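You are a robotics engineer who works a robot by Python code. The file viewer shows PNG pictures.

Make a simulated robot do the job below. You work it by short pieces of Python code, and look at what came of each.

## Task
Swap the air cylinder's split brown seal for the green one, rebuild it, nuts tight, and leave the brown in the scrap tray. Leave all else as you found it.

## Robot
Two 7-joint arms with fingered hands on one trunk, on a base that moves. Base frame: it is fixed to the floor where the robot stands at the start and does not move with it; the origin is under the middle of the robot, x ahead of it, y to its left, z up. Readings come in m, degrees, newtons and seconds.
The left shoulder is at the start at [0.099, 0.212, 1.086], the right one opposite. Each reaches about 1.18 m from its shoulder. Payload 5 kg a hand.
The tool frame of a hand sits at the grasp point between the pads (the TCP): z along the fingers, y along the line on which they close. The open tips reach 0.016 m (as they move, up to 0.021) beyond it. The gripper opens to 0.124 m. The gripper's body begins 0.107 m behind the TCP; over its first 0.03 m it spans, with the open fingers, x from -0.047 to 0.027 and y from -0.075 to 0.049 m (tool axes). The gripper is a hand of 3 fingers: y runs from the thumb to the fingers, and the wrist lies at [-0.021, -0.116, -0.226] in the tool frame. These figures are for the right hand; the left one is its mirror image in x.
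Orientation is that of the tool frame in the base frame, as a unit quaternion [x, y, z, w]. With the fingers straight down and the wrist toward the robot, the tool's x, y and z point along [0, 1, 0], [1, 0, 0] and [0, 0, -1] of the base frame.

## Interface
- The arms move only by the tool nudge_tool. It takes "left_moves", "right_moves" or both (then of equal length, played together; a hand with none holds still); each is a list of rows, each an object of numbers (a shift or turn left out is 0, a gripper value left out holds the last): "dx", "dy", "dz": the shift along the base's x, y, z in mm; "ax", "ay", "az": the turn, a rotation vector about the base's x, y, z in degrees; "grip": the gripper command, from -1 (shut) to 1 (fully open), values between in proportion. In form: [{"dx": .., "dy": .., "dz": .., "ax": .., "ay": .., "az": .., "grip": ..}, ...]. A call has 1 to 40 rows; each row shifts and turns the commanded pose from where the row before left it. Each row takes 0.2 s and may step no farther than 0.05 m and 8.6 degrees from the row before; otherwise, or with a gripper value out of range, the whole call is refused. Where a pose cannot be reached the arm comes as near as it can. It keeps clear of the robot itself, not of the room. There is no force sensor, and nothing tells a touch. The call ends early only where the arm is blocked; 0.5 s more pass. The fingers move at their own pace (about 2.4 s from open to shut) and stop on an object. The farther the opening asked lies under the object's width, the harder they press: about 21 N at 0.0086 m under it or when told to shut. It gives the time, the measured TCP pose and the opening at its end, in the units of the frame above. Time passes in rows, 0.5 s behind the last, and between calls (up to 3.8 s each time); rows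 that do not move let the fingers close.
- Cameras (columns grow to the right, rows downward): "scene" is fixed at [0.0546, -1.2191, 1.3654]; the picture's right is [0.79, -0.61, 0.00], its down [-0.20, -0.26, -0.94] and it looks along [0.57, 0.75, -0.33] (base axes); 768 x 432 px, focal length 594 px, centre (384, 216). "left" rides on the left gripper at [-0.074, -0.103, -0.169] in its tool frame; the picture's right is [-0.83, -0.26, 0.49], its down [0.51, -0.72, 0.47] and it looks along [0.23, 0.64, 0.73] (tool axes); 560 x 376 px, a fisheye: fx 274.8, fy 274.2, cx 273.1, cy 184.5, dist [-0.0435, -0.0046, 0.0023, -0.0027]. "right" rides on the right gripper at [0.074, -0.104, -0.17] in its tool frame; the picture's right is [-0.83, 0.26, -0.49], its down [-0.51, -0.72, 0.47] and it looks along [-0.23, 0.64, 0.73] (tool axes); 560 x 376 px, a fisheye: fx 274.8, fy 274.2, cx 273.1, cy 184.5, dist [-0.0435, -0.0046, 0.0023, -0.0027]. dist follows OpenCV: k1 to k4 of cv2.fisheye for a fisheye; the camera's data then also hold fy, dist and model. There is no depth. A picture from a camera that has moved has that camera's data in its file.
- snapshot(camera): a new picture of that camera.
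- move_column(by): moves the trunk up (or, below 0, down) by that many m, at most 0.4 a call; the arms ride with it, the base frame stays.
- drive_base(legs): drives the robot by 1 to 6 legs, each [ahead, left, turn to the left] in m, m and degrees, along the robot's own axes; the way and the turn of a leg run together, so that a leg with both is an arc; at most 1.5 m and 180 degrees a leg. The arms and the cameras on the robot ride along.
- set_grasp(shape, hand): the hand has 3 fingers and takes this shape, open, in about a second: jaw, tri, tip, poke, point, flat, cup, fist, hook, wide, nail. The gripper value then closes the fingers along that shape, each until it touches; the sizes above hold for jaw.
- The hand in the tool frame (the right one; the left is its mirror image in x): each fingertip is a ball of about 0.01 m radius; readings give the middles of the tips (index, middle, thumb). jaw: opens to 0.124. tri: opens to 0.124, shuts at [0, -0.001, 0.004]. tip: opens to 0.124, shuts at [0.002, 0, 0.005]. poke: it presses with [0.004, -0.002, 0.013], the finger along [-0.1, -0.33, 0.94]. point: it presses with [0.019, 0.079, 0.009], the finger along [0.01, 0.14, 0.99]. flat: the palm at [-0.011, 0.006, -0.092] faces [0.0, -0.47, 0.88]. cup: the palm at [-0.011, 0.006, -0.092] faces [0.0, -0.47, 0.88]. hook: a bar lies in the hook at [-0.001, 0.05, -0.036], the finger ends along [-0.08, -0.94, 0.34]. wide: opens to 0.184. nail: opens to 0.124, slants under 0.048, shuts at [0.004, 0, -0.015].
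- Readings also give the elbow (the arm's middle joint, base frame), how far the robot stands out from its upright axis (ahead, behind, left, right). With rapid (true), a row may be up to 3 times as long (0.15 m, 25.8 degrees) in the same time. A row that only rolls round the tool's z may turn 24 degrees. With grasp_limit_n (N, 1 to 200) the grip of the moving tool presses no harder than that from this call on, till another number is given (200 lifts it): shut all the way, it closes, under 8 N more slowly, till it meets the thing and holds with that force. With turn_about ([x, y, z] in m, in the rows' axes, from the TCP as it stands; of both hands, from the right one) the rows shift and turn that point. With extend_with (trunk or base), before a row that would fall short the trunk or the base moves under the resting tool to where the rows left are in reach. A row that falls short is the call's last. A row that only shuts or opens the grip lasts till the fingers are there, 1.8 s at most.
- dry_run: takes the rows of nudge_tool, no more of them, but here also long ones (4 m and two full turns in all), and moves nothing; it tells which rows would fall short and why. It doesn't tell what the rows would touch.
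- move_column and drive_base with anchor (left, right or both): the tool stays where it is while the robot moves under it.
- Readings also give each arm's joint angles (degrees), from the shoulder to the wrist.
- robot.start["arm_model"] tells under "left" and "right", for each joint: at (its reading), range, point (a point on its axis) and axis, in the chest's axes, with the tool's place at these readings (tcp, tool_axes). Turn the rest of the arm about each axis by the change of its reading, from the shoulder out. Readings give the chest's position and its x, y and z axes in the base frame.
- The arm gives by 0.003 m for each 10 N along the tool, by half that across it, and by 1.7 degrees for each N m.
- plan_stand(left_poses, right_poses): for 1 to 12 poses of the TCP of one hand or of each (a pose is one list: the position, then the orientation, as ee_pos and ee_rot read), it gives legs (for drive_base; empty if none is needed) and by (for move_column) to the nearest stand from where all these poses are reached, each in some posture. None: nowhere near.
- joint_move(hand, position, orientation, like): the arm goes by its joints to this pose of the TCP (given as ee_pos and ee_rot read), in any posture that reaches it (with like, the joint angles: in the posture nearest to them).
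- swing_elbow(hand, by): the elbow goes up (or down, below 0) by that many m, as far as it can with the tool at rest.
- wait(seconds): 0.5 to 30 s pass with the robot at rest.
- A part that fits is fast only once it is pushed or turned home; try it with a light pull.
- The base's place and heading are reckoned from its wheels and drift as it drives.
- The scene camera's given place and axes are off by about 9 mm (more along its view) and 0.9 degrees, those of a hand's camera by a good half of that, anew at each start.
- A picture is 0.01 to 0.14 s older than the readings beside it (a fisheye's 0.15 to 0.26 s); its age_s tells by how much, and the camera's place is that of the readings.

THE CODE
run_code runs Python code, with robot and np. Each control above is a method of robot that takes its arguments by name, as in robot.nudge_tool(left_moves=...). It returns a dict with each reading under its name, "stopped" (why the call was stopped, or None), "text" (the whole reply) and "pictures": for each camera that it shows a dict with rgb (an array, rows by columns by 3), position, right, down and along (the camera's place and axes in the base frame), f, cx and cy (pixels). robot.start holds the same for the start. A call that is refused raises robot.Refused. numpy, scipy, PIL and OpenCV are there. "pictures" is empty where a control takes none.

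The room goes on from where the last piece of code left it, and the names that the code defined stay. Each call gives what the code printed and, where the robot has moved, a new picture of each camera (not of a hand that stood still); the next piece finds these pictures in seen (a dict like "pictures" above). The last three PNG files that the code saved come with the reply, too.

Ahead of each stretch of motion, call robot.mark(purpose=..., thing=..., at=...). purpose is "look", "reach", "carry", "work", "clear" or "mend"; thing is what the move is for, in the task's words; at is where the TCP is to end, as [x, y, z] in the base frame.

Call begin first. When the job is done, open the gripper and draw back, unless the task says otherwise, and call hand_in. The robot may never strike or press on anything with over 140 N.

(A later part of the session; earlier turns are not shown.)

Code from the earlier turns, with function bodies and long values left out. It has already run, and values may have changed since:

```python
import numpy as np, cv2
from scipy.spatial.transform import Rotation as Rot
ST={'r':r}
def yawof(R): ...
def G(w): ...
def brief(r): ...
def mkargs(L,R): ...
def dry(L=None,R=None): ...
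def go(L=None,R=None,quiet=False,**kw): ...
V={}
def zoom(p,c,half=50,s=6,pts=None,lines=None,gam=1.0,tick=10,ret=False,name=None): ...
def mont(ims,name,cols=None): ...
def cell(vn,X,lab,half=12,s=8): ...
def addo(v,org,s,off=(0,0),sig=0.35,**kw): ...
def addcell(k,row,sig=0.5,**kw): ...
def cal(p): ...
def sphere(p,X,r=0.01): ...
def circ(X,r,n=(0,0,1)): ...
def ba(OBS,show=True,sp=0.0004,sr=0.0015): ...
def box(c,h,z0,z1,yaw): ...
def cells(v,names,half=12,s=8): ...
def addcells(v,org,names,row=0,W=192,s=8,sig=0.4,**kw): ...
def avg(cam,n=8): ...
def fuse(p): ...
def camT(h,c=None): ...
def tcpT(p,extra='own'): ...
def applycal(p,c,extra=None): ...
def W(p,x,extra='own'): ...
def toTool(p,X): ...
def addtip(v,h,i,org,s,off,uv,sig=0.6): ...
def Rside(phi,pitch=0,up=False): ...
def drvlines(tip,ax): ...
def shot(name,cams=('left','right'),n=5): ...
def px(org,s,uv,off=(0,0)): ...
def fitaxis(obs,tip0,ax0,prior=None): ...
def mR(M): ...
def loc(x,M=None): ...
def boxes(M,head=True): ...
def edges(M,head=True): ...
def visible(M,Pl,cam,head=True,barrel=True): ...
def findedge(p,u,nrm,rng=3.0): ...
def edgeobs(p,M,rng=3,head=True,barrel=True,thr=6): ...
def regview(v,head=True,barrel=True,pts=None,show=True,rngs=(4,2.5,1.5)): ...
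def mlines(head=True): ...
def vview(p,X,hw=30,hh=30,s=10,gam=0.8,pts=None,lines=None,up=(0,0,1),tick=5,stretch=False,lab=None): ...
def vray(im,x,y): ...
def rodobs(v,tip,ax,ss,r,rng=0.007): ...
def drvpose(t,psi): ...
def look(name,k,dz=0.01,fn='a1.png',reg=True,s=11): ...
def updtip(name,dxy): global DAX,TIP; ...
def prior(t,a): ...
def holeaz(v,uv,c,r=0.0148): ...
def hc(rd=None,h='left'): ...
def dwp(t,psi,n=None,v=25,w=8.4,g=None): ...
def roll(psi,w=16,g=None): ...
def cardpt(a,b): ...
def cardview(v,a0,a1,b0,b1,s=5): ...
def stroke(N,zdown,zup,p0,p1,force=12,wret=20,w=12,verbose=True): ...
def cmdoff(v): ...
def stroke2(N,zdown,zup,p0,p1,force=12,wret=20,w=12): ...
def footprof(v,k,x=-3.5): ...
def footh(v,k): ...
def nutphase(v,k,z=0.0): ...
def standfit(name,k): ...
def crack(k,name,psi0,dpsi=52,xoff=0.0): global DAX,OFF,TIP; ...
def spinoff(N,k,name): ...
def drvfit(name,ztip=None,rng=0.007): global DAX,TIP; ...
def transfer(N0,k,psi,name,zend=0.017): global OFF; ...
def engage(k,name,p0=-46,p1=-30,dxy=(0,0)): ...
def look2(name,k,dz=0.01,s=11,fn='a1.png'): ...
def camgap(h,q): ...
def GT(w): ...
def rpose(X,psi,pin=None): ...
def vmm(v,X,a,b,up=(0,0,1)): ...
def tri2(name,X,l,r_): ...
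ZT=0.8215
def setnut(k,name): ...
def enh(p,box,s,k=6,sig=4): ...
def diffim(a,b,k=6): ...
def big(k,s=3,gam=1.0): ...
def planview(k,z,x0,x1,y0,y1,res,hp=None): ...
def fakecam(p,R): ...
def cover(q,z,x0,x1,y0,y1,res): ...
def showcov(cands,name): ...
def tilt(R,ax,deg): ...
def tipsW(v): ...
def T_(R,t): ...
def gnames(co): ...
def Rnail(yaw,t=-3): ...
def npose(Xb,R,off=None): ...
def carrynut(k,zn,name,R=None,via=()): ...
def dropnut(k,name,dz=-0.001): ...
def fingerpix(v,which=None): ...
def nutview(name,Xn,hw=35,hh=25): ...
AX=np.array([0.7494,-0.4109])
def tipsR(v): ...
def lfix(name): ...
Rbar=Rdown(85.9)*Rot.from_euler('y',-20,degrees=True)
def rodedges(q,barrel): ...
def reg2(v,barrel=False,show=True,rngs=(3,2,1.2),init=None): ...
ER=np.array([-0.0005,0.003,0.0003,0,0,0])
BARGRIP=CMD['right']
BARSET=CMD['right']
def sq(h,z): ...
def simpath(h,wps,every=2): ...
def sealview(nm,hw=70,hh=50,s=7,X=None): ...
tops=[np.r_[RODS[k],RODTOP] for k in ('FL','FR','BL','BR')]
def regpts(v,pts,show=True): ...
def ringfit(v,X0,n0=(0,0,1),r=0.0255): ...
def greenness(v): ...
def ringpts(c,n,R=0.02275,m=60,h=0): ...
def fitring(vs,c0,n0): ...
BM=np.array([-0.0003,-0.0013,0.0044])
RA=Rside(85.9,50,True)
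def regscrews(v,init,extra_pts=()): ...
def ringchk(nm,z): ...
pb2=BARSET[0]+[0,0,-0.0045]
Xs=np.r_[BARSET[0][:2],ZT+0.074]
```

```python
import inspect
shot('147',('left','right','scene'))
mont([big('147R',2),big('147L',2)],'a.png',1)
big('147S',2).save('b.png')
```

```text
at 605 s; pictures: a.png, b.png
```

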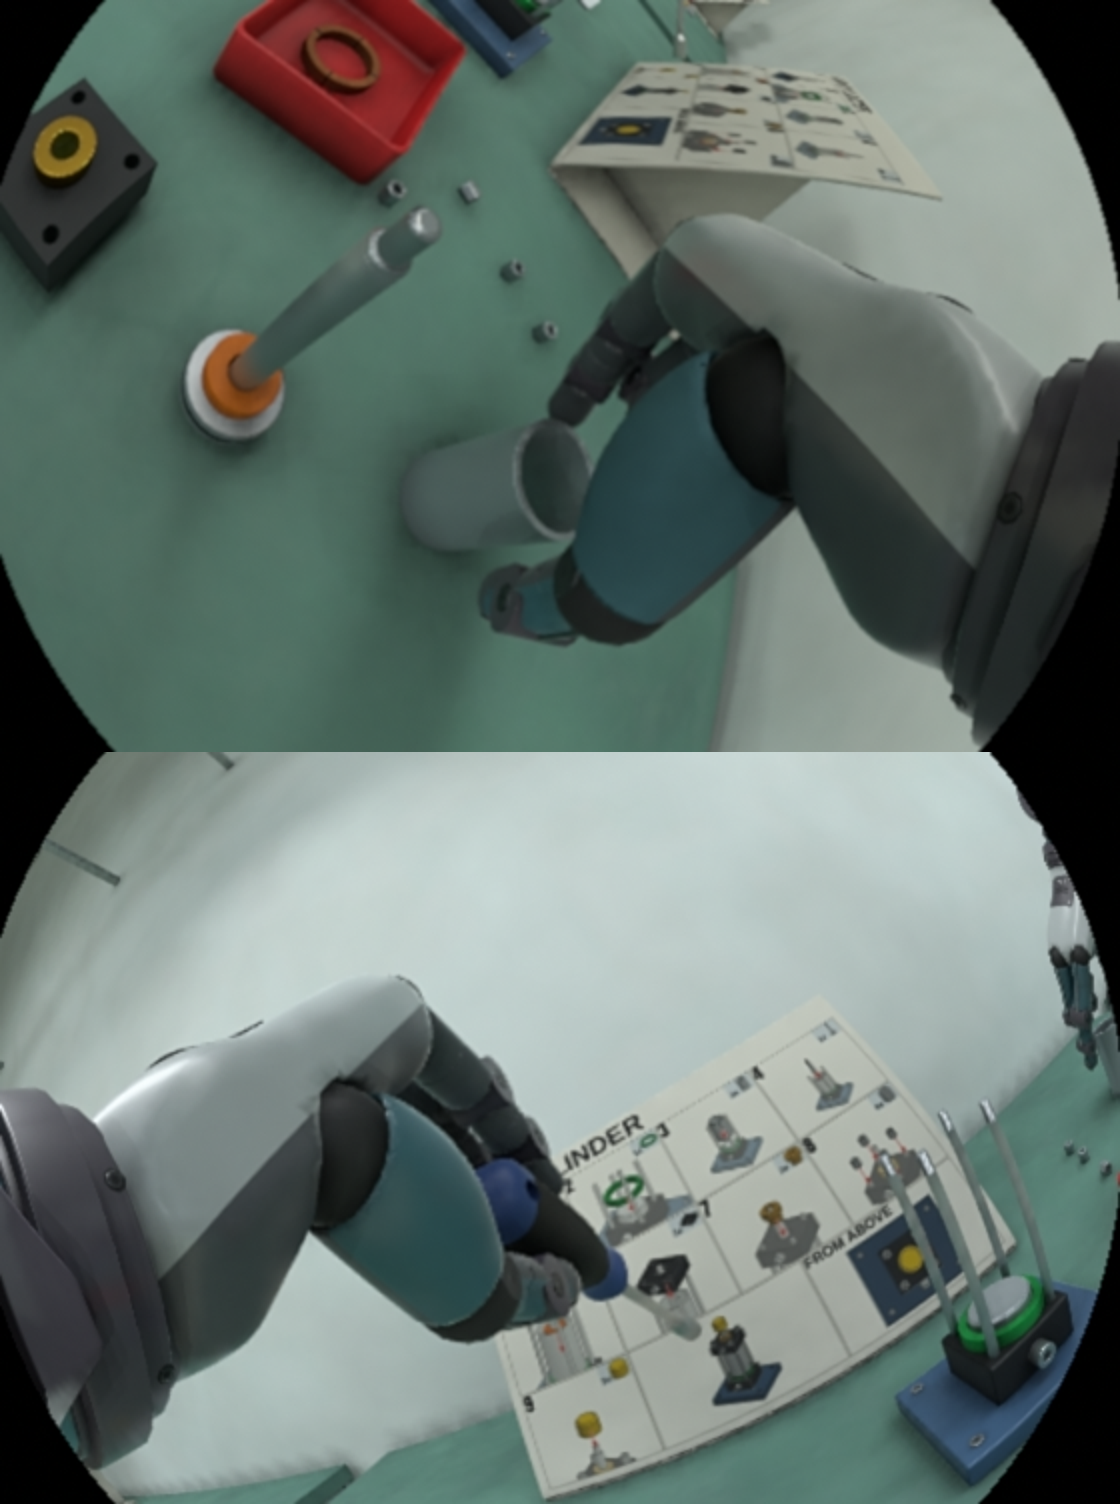

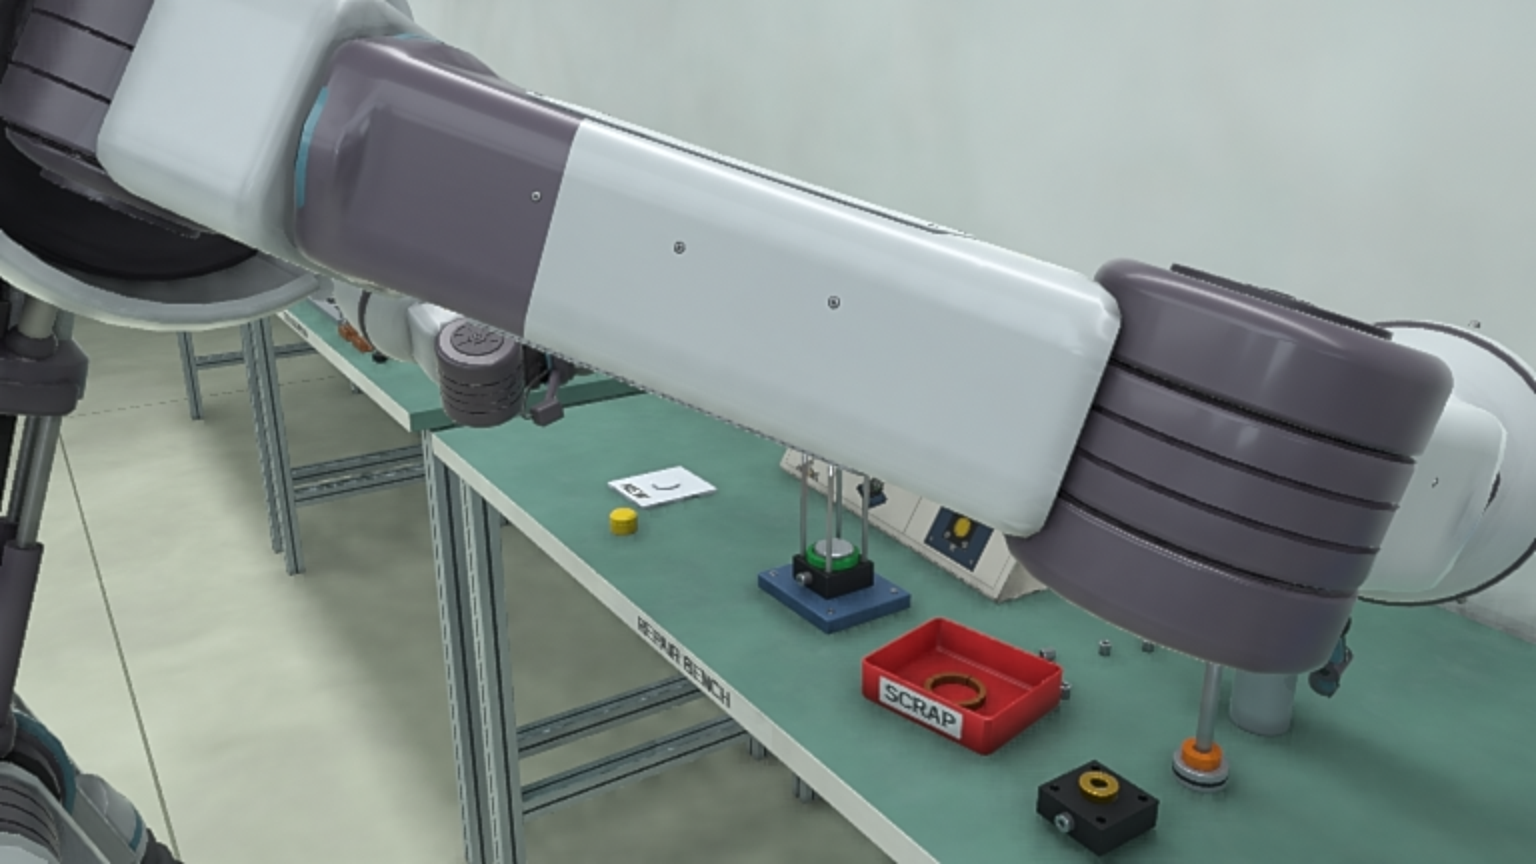

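```python
pb3=pb2+np.array([-0.0015,0.0007,-0.001])
robot.mark(purpose='reach',thing='barrel',at=pb3.tolist())
go(R=[dict(p=pb3,n=1,g=GT(0.058)),dict(n=1),dict(n=1,g=-1),dict(n=2)],grasp_limit_n=18)
shot('148',('right',))
print(ST['r']['right_fingertips'],V['110R']['read']['right_fingertips'],V['110R']['read']['right_grip_width'])
ims=[]
for k in ['110R','148R']:
    X=W(V[k],BM);ims.append(vview(k,X,hw=50,hh=70,s=6,lab=k))
mont(ims,'a.png')
```

```text
t 607.3 stopped: None chest [0.1744, -0.3726, 1.3347]
left [ 0.7525 -0.2397  1.0252] err mm [-0.2 -2.   0.2] deg [-0.02 -0.01 -0.04] w 0.0233 q [90.4, 57.4, -119.8, 133.8, -51.2, -81.3, 114.5]
right [ 0.8866 -0.7859  0.8785] err mm [ 3.1 -1.6  0.2] deg [0.24 0.52 0.18] w 0.0396 q [77.6, 63.5, -76.3, 82.3, 115.6, -49.5, -92.1]
[[0.0012, 0.0273, 0.0055], [-0.0126, -0.0034, -0.0655], [0.0002, -0.0296, 0.0027]] [[0.0013, 0.0279, 0.0054], [-0.0125, -0.0015, -0.0718], [-0.0009, -0.0305, 0.0035]] 0.0384
at 607 s; pictures: scene, right, a.png
```

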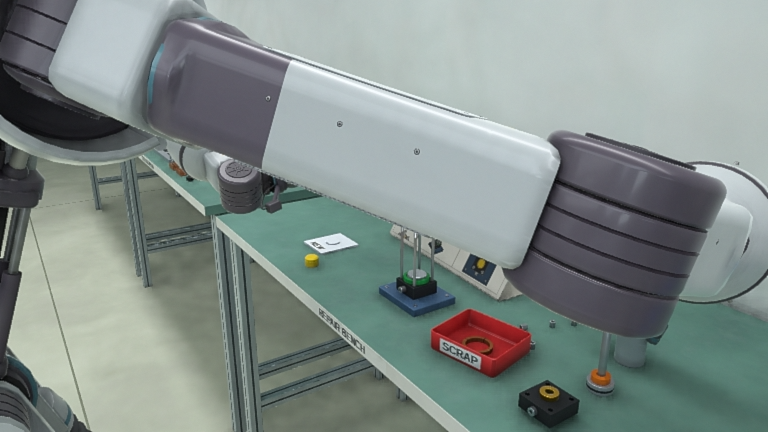

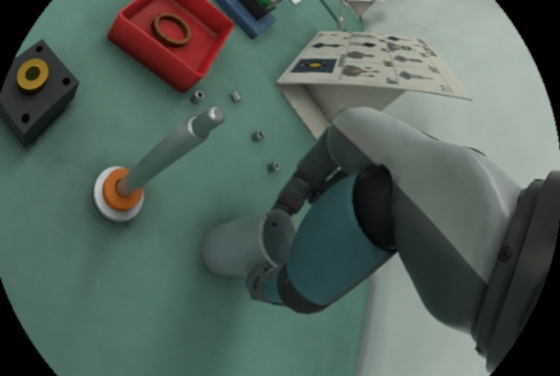

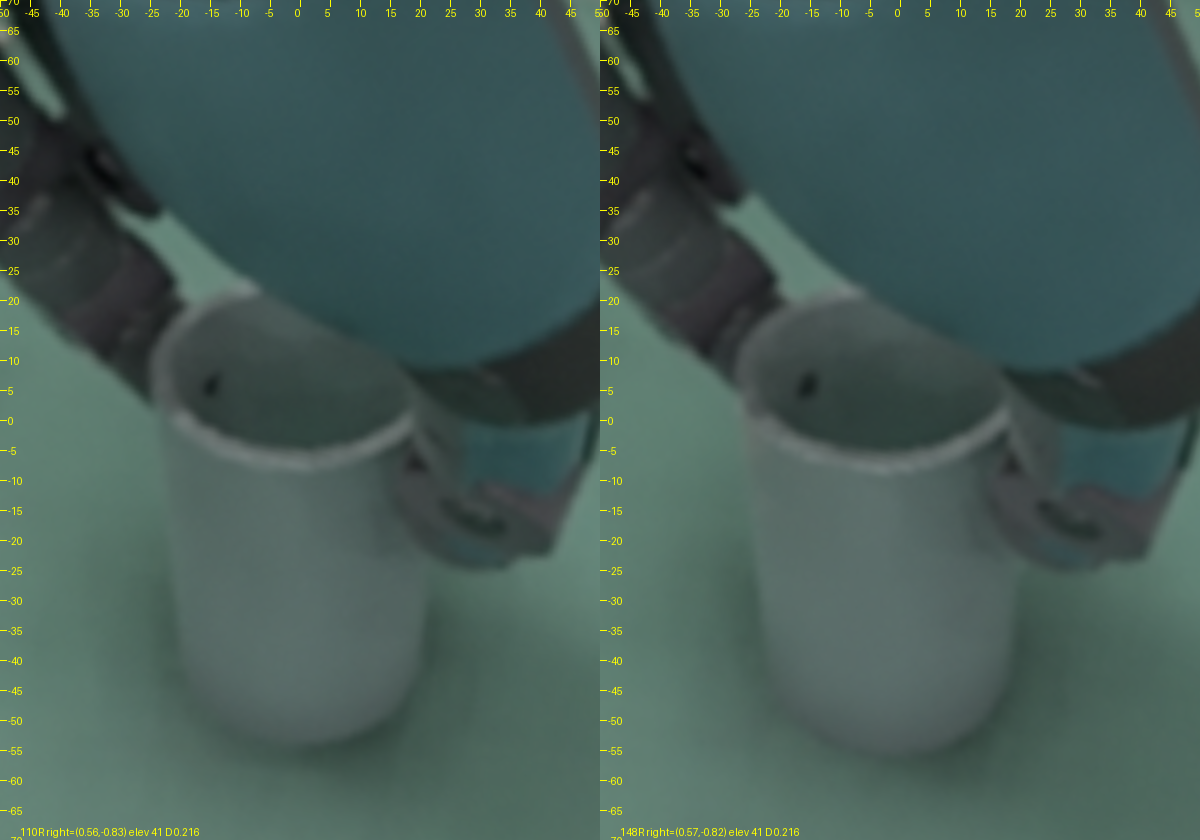

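```python
pH=BARGRIP[0]+np.array([0,0,0.117])
wps=[dict(d=[0,0,0.015],n=1),dict(d=[0,0.005,0.06],v=30),dict(p=[0.85,-0.70,1.04]),dict(p=[0.765,-0.48,1.055]),dict(p=pH,v=25),dict(n=2)]
simpath('right',wps,3)
dry(R=wps)
```

```text
0 [ 0.884 -0.784  0.893] q [ 78.  65. -76.  84. 115. -49. -91.] elbow [ 0.4  -1.    1.22] wrist [ 0.82 -0.9   1.11] e 0.0 (np.float64(0.103), np.float64(-0.04))
3 [ 0.884 -0.779  0.953] q [ 83.  66. -76.  88. 114. -53. -86.] elbow [ 0.4  -1.01  1.24] wrist [ 0.82 -0.89  1.17] e 0.0 (np.float64(0.1), np.float64(-0.048))
6 [ 0.858 -0.72   1.018] q [ 88.  68. -76.  98. 108. -53. -73.] elbow [ 0.39 -1.02  1.27] wrist [ 0.79 -0.83  1.24] e 0.0 (np.float64(0.099), np.float64(-0.051))
9 [ 0.826 -0.637  1.044] q [ 90.  67. -77. 109. 100. -51. -58.] elbow [ 0.4  -1.01  1.27] wrist [ 0.76 -0.75  1.26] e 0.0 (np.float64(0.102), np.float64(-0.044))
12 [ 0.789 -0.543  1.051] q [ 92.  62. -79. 118.  89. -50. -41.] elbow [ 0.44 -0.99  1.27] wrist [ 0.72 -0.65  1.27] e 0.0 (np.float64(0.106), np.float64(-0.032))
15 [ 0.759 -0.457  1.052] q [ 93.  55. -81. 123.  78. -51. -25.] elbow [ 0.48 -0.96  1.26] wrist [ 0.69 -0.57  1.27] e 0.0 (np.float64(0.109), np.float64(-0.02))
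18 [ 0.748 -0.411  1.046] q [ 93.  50. -82. 124.  72. -52. -18.] elbow [ 0.51 -0.93  1.25] wrist [ 0.68 -0.52  1.27] e 0.0 (np.float64(0.11), np.float64(-0.014))
19 [ 0.748 -0.411  1.046] q [ 93.  50. -82. 124.  72. -52. -18.] elbow [ 0.51 -0.93  1.25] wrist [ 0.68 -0.52  1.27] e 0.0 (np.float64(0.11), np.float64(-0.014))
20 rows: every row is in reach
right fingertips at the last pose, as now bent (base frame): [[0.753, -0.385, 1.042], [0.74, -0.416, 1.113], [0.749, -0.443, 1.044]]
at 607 s; pictures: scene
```

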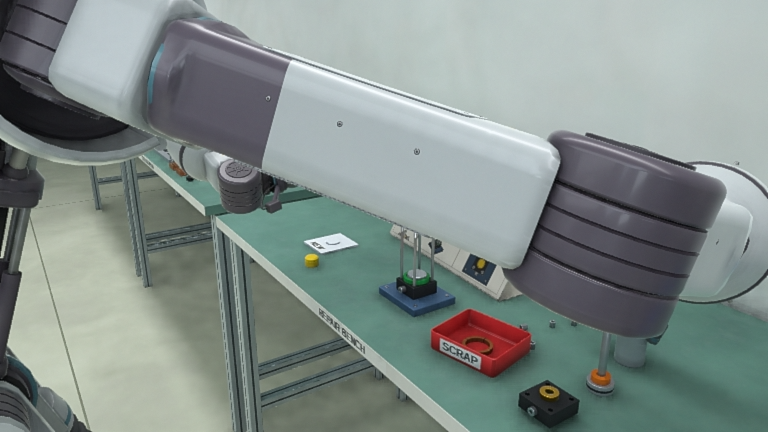

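```python
robot.mark(purpose='carry',thing='barrel',at=BARGRIP[0].tolist())
go(R=wps)
shot('149',('left','right','scene'))
for k in ['149L','149R']: reg2(k,False,init=ER if k[-1]=='R' else None)
AX3=lambda z:np.array([AX[0],AX[1],z])
ims=[vview(k,AX3(0.99),hw=55,hh=90,s=5,lab=k,lines=[circ(AX3(0.984),0.02225),circ(AX3(1.058),0.02225)],pts=tops) for k in ['149L','149R']]
mont(ims,'a.png')
```

```text
t 611.9 stopped: None chest [0.1743, -0.3723, 1.335]
left [ 0.7522 -0.2394  1.0254] err mm [-0.5 -1.7  0.4] deg [-0.02 -0.01 -0.04] w 0.023 q [90.3, 57.4, -119.8, 133.8, -51.2, -81.3, 114.4]
right [ 0.7498 -0.4113  1.0466] err mm [ 1.6 -0.   0.2] deg [0.01 0.19 0.14] w 0.0 q [92.4, 50.4, -81.3, 123.3, 72.5, -52.3, -18.3]
149L n 113 rods 67 med 0.16 E [ 0.7  0.7 -0.9] [ 0.05 -0.05  0.02]
149R n 122 rods 59 med 0.19 E [-0.5  2.9 -1.7] [0.08 0.02 0.02]
at 616 s; pictures: scene, right, a.png
```

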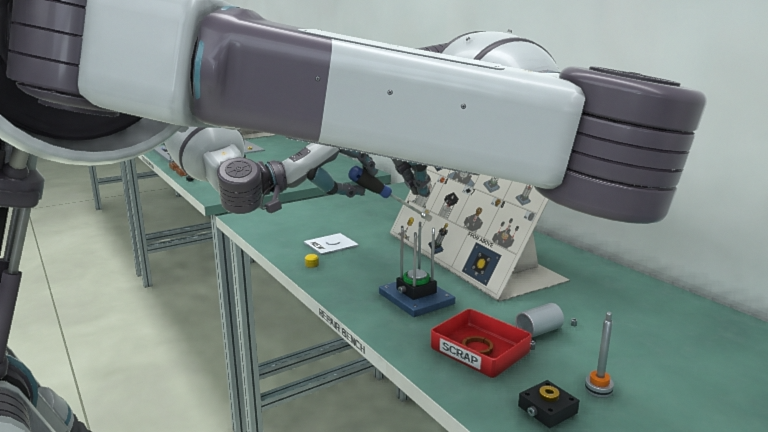

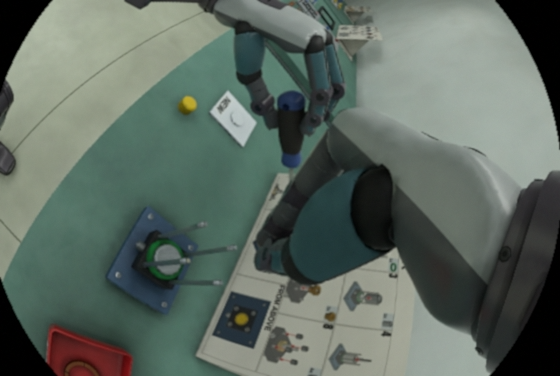

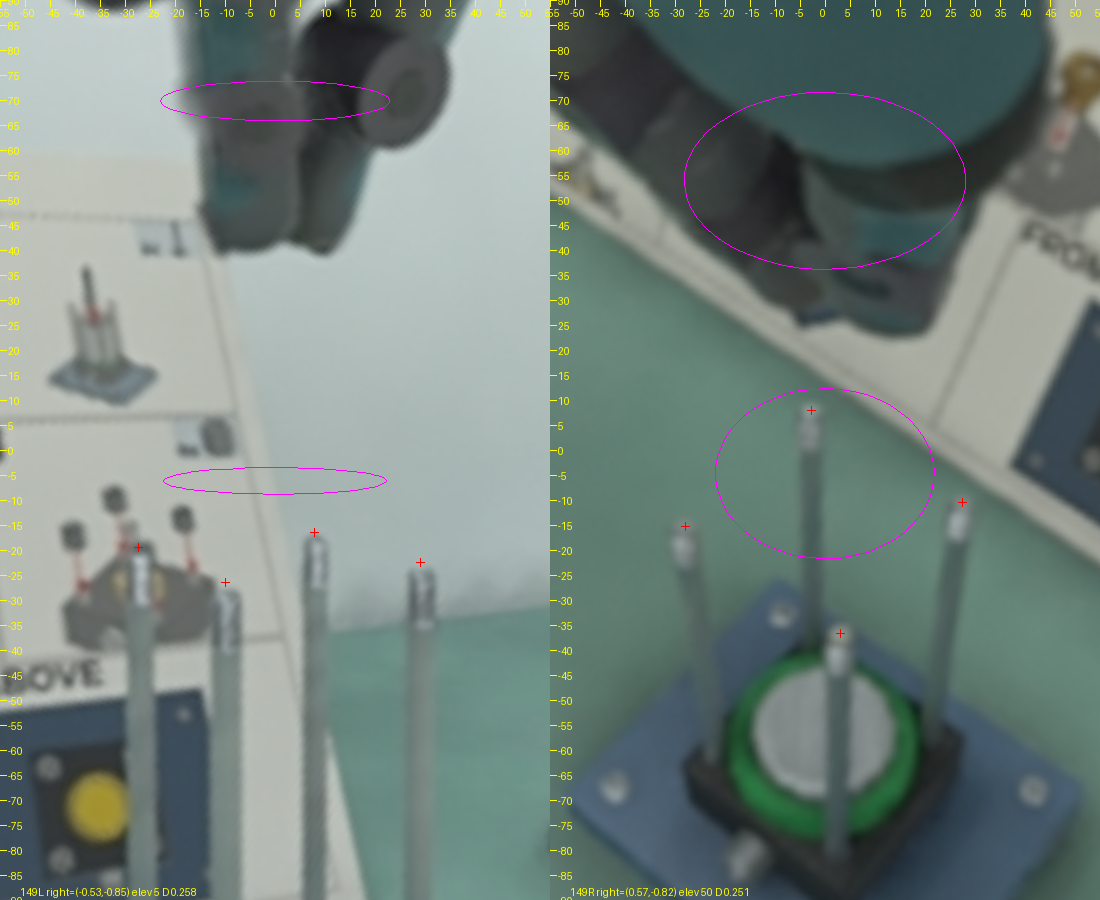

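```python
shot('150',('left','right','scene'),n=8)
zoom(V['150S'],(550,340),half=(110,70),s=8,name='a.png')
mont([zoom(V['150L'],(520,200),half=(40,50),s=8),zoom(V['150R'],(130,330),half=(100,46),s=5)],'b.png')
zoom(V['147S'],(550,340),half=(110,70),s=8,name='c.png')
```

```text
a.png origin 440 270 scale 8
c.png origin 440 270 scale 8
at 623 s; pictures: a.png, b.png, c.png
```

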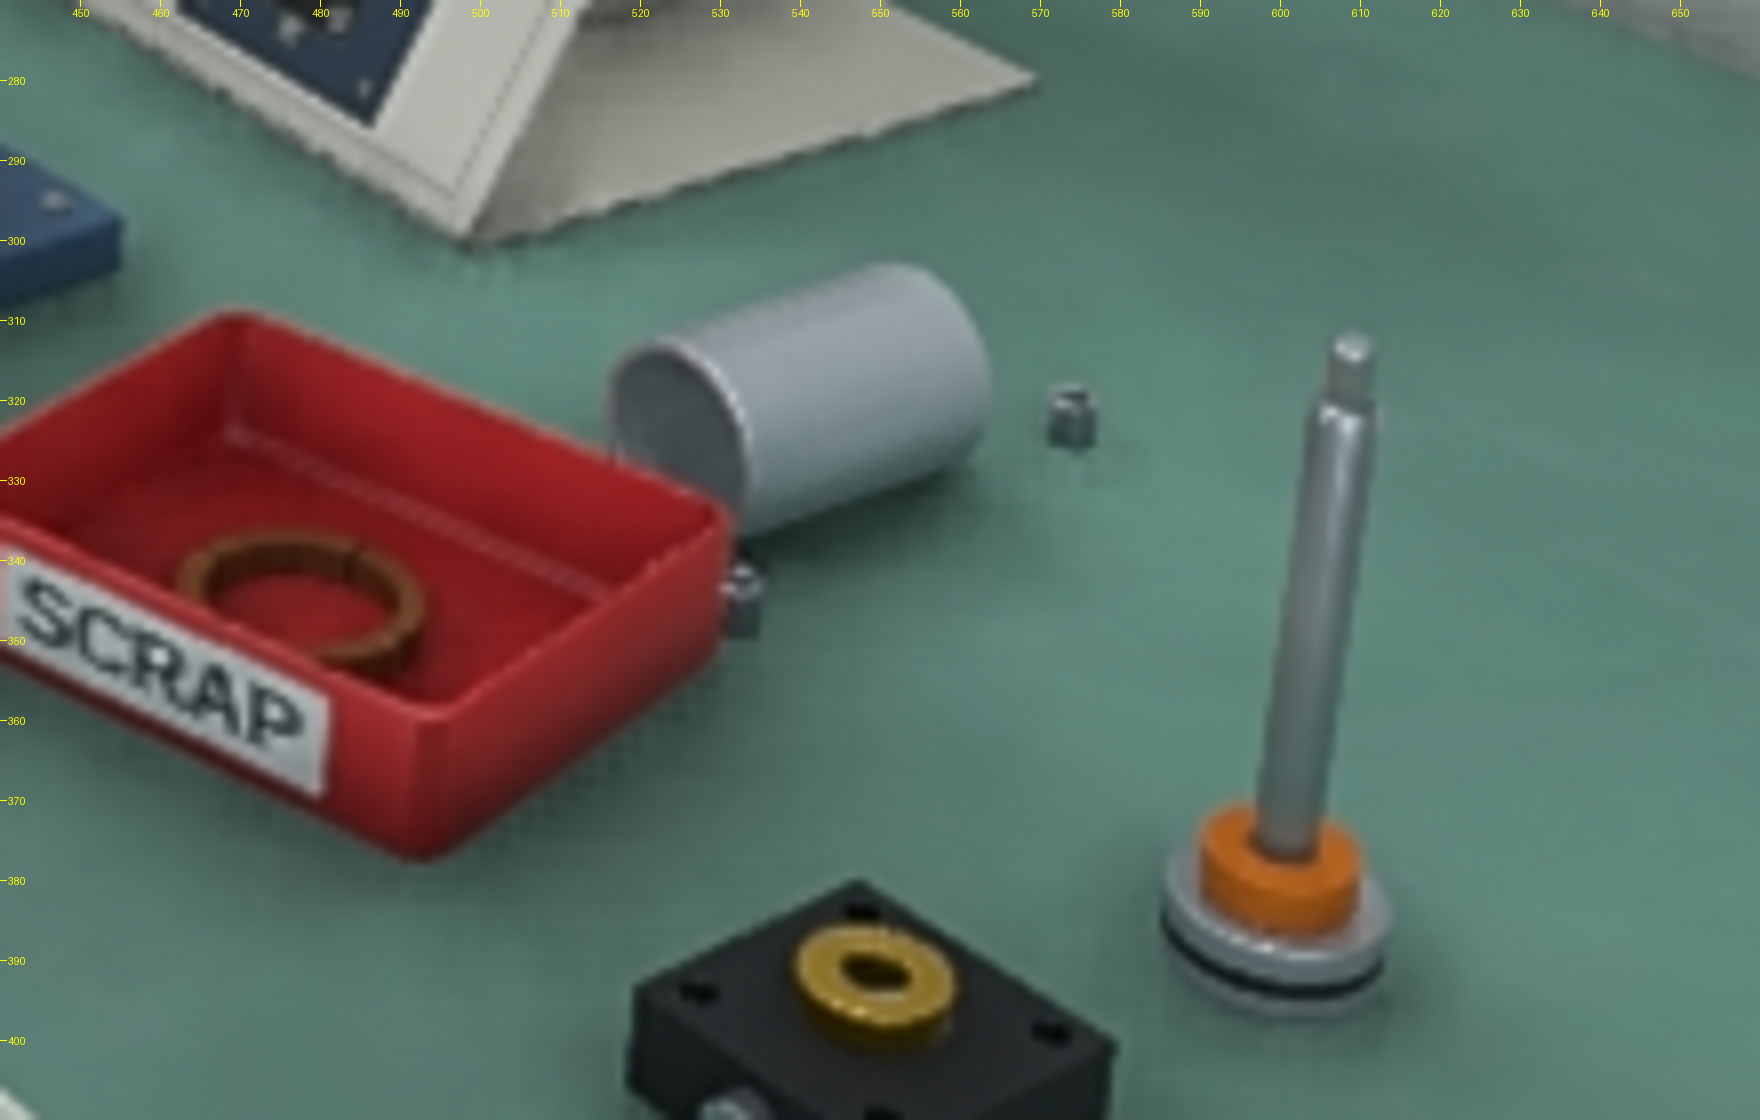

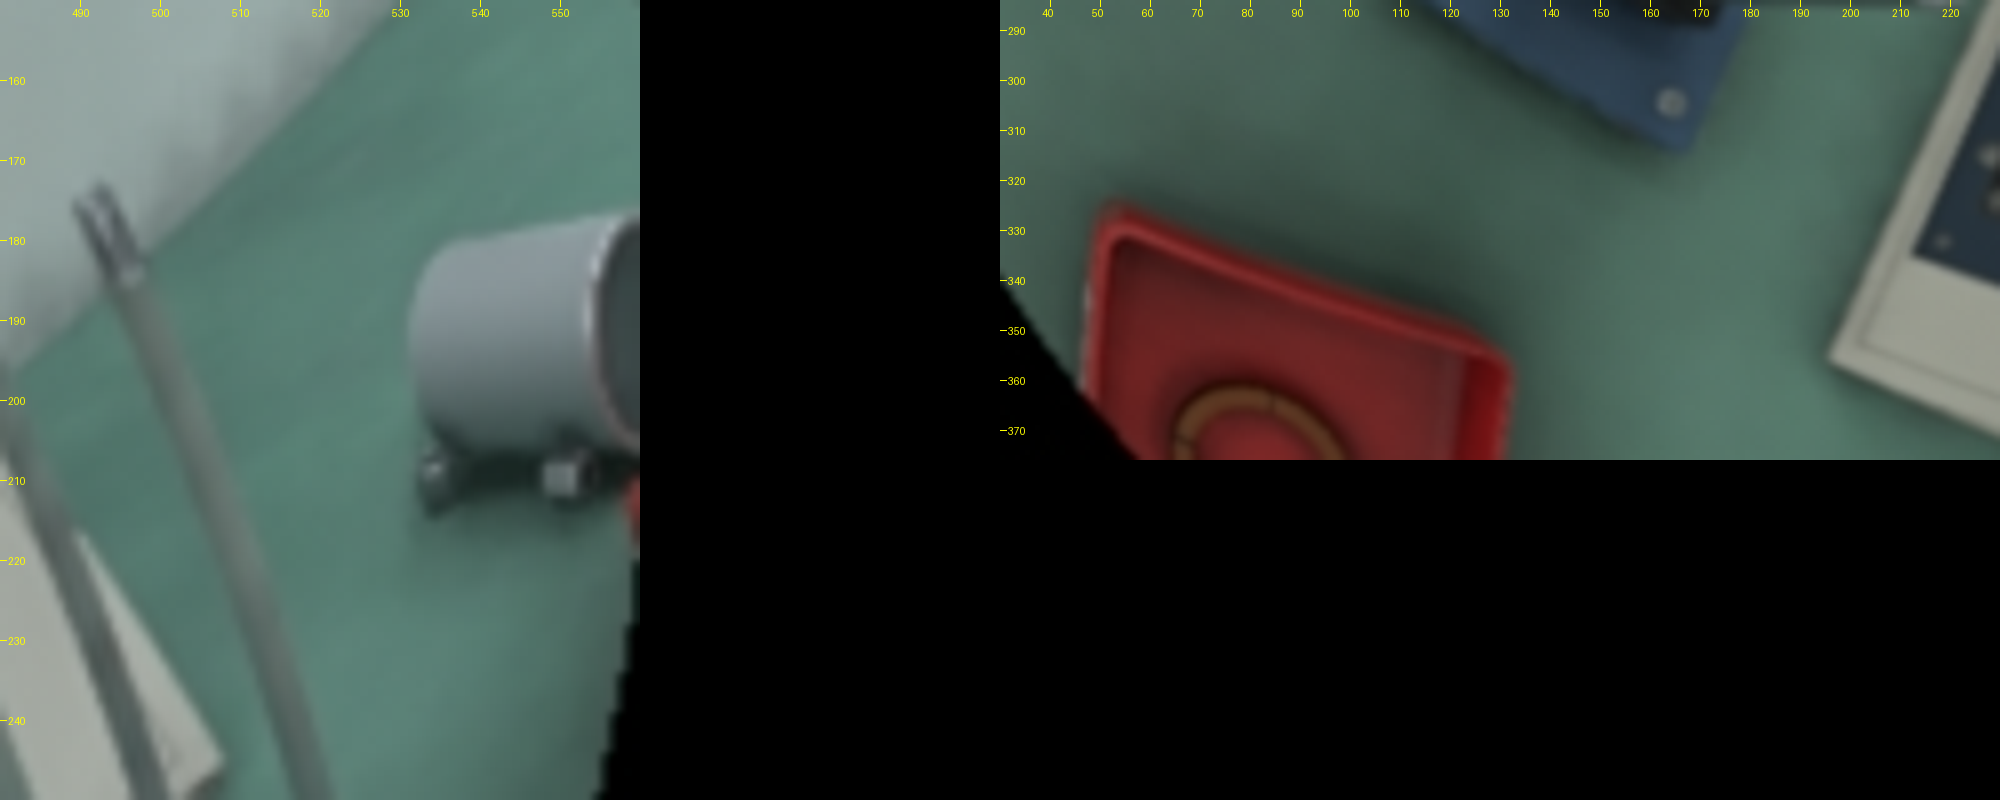

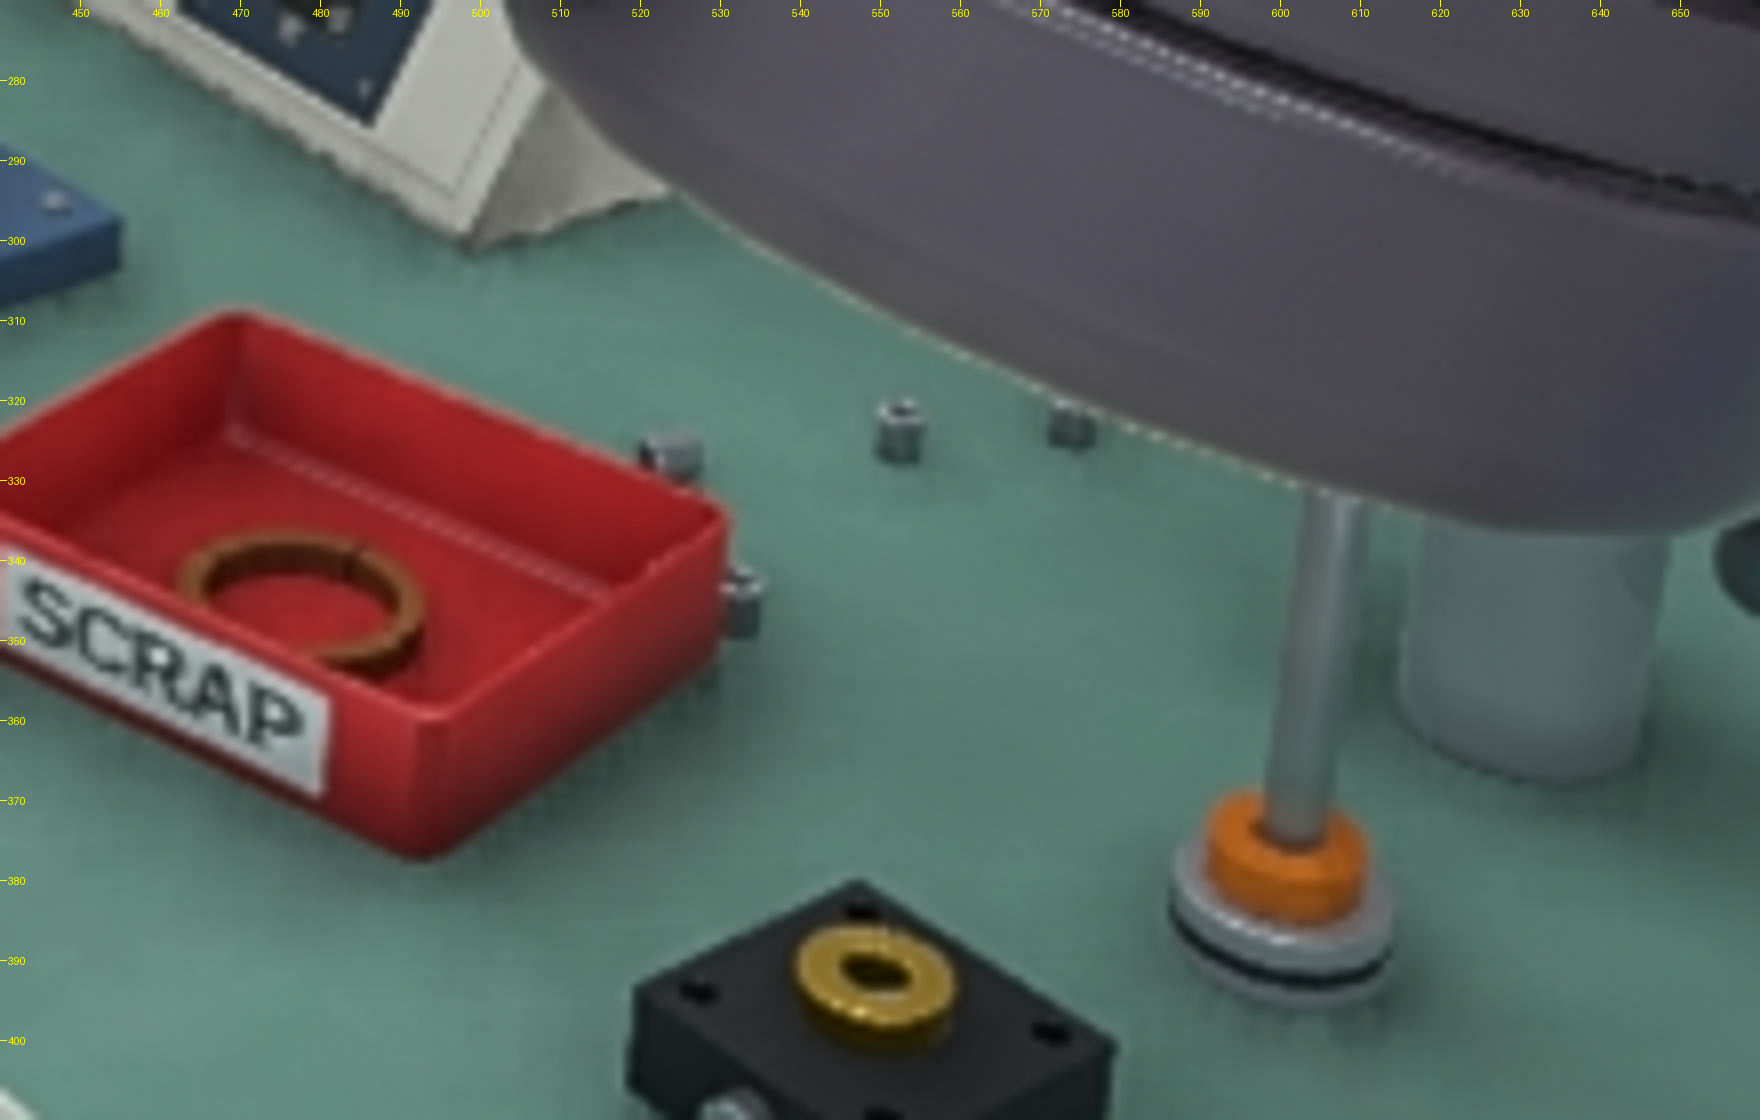

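```python
for k in V:
    if k[-1]=='R' and k[:-1].isdigit() and 88<=int(k[:-1])<=112 or k in('146R','147R','148R'):
        rd=V[k]['read'];ft=np.array(rd['right_fingertips'])
        print(k,rd['clock'],rd['right_shape'],rd['right_grip_width'],np.round(rd['right_ee_pos'],3),'chord',round((ft[0,1]-ft[2,1])*1000,1),ft.tolist())
```

```text
88R 468.3 nail 0.023 [ 0.776 -0.392  0.963] chord 44.4 [[0.0051, 0.0222, -0.0144], [-0.013, -0.005, -0.0567], [0.0028, -0.0222, -0.0162]]
89R 471.5 nail 0.0063 [ 0.776 -0.392  0.964] chord 25.8 [[0.006, 0.012, -0.0149], [-0.0137, -0.0042, -0.0689], [0.0032, -0.0138, -0.0164]]
90R 476.1 nail 0.0065 [ 0.909 -0.662  0.829] chord 25.8 [[0.006, 0.012, -0.0149], [-0.0137, -0.0042, -0.0689], [0.0032, -0.0138, -0.0164]]
92R 485.0 jaw 0.0796 [ 0.749 -0.415  0.951] chord 101.4 [[0.0079, 0.0505, 0.0049], [-0.0157, 0.0497, 0.0048], [0.0002, -0.0509, 0.0029]]
93R 487.2 jaw 0.0526 [ 0.749 -0.414  0.952] chord 72.2 [[0.0087, 0.0373, 0.0051], [-0.0165, 0.0382, 0.005], [-0.0007, -0.0349, 0.0038]]
94R 489.1 jaw 0.0528 [ 0.748 -0.415  0.967] chord 72.2 [[0.0087, 0.0373, 0.0051], [-0.0165, 0.0382, 0.005], [-0.0007, -0.0349, 0.0038]]
95R 490.8 jaw 0.0528 [ 0.746 -0.412  1.032] chord 72.2 [[0.0087, 0.0373, 0.0051], [-0.0165, 0.0382, 0.005], [-0.0007, -0.0349, 0.0038]]
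96R 494.4 jaw 0.0528 [ 0.667 -0.792  0.84 ] chord 72.2 [[0.0087, 0.0373, 0.0051], [-0.0149, 0.0384, 0.0036], [-0.0007, -0.0349, 0.0038]]
97R 495.8 jaw 0.0772 [ 0.667 -0.792  0.84 ] chord 99.4 [[0.0091, 0.0494, 0.0052], [-0.0161, 0.049, 0.0045], [0.0007, -0.05, 0.0027]]
98R 496.7 jaw 0.0776 [ 0.664 -0.79   0.9  ] chord 99.4 [[0.0091, 0.0494, 0.0052], [-0.0148, 0.0494, 0.0047], [0.0007, -0.05, 0.0027]]
99R 504.4 tip 0.029 [ 0.749 -0.413  0.985] chord 49.7 [[0.0021, 0.024, 0.0048], [-0.012, -0.0039, -0.0565], [0.0, -0.0257, 0.0046]]
100R 506.6 tip 0.0095 [ 0.751 -0.414  0.985] chord 26.2 [[0.0035, 0.0134, 0.0047], [-0.0134, -0.0053, -0.0645], [-0.0001, -0.0128, 0.0025]]
101R 508.0 tip 0.0095 [ 0.751 -0.415  1.015] chord 26.2 [[0.0035, 0.0134, 0.0047], [-0.0125, -0.0038, -0.0716], [-0.0001, -0.0128, 0.0025]]
102R 509.8 tip 0.0095 [ 0.751 -0.414  1.104] chord 26.2 [[0.0035, 0.0134, 0.0047], [-0.0125, -0.0038, -0.0716], [-0.0001, -0.0128, 0.0025]]
103R 513.8 tip 0.009 [ 0.775 -0.802  0.931] chord 26.7 [[0.0035, 0.0134, 0.0047], [-0.0131, -0.0031, -0.072], [0.0006, -0.0133, 0.0031]]
104R 515.5 tip 0.031 [ 0.776 -0.802  0.933] chord 50.4 [[0.0026, 0.0246, 0.0047], [-0.0118, -0.0049, -0.0586], [0.0008, -0.0258, 0.0034]]
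105R 516.6 tip 0.031 [ 0.775 -0.801  0.981] chord 50.4 [[0.0026, 0.0246, 0.0047], [-0.012, -0.0052, -0.057], [0.0008, -0.0258, 0.0034]]
106R 520.2 tip 0.064 [ 0.75  -0.413  0.929] chord 86.6 [[0.0002, 0.0428, 0.0051], [-0.012, -0.0052, -0.057], [0.0001, -0.0438, 0.0037]]
107R 522.7 tip 0.0401 [ 0.749 -0.414  0.929] chord 60.3 [[0.0014, 0.0291, 0.0054], [-0.0124, -0.0035, -0.0658], [0.0005, -0.0312, 0.0028]]
108R 524.0 tip 0.0401 [ 0.75  -0.412  0.949] chord 60.3 [[0.0014, 0.0291, 0.0054], [-0.0117, -0.003, -0.0699], [0.0005, -0.0312, 0.0028]]
109R 525.9 tip 0.0401 [ 0.748 -0.414  1.05 ] chord 60.3 [[0.0014, 0.0291, 0.0054], [-0.0117, -0.003, -0.0699], [0.0005, -0.0312, 0.0028]]
110R 530.2 tip 0.0384 [ 0.885 -0.787  0.885] chord 58.4 [[0.0013, 0.0279, 0.0054], [-0.0125, -0.0015, -0.0718], [-0.0009, -0.0305, 0.0035]]
111R 531.7 tip 0.0655 [ 0.885 -0.787  0.885] chord 86.7 [[-0.0003, 0.0428, 0.005], [-0.0118, -0.005, -0.0576], [0.0009, -0.0439, 0.0035]]
112R 532.6 tip 0.0656 [ 0.886 -0.785  0.932] chord 86.7 [[-0.0003, 0.0428, 0.005], [-0.0118, -0.005, -0.0576], [0.0009, -0.0439, 0.0035]]
146R 605.1 tip 0.0667 [ 0.887 -0.785  0.88 ] chord 89.0 [[0.0, 0.0444, 0.0045], [-0.0129, -0.0053, -0.0575], [0.0001, -0.0446, 0.0029]]
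147R 605.1 tip 0.0667 [ 0.887 -0.785  0.88 ] chord 89.0 [[0.0, 0.0444, 0.0045], [-0.0129, -0.0053, -0.0575], [0.0001, -0.0446, 0.0029]]
148R 607.3 tip 0.0396 [ 0.887 -0.786  0.878] chord 56.9 [[0.0012, 0.0273, 0.0055], [-0.0126, -0.0034, -0.0655], [0.0002, -0.0296, 0.0027]]
at 623 s; pictures: none, as the robot has not moved
```

```python
ims=[]
for k in ['93L','93R','107L','107R']:
    X=AX3(0.96);ims.append(vview(k,X,hw=70,hh=80,s=5,lab=k))
mont(ims,'a.png',2)
ims=[]
for k in ['109L','109R']:
    X=AX3(1.02);ims.append(vview(k,X,hw=50,hh=60,s=8,lab=k))
mont(ims,'b.png',2)
print([k for k in V if k[-1]=='S'])
```

```text
['0S', '1S', '11S', '12S', '13S', '20S', '21S', '25S', '26S', '27S', '44S', '48S', '54S', '55S', '57S', '61S', '62S', '69S', '70S', '70bS', '71S', '72S', '122S', '128S', '134S', '135S', '136S', '137S', '138S', '139S', '147S', '149S', '150S']
at 623 s; pictures: a.png, b.png
```

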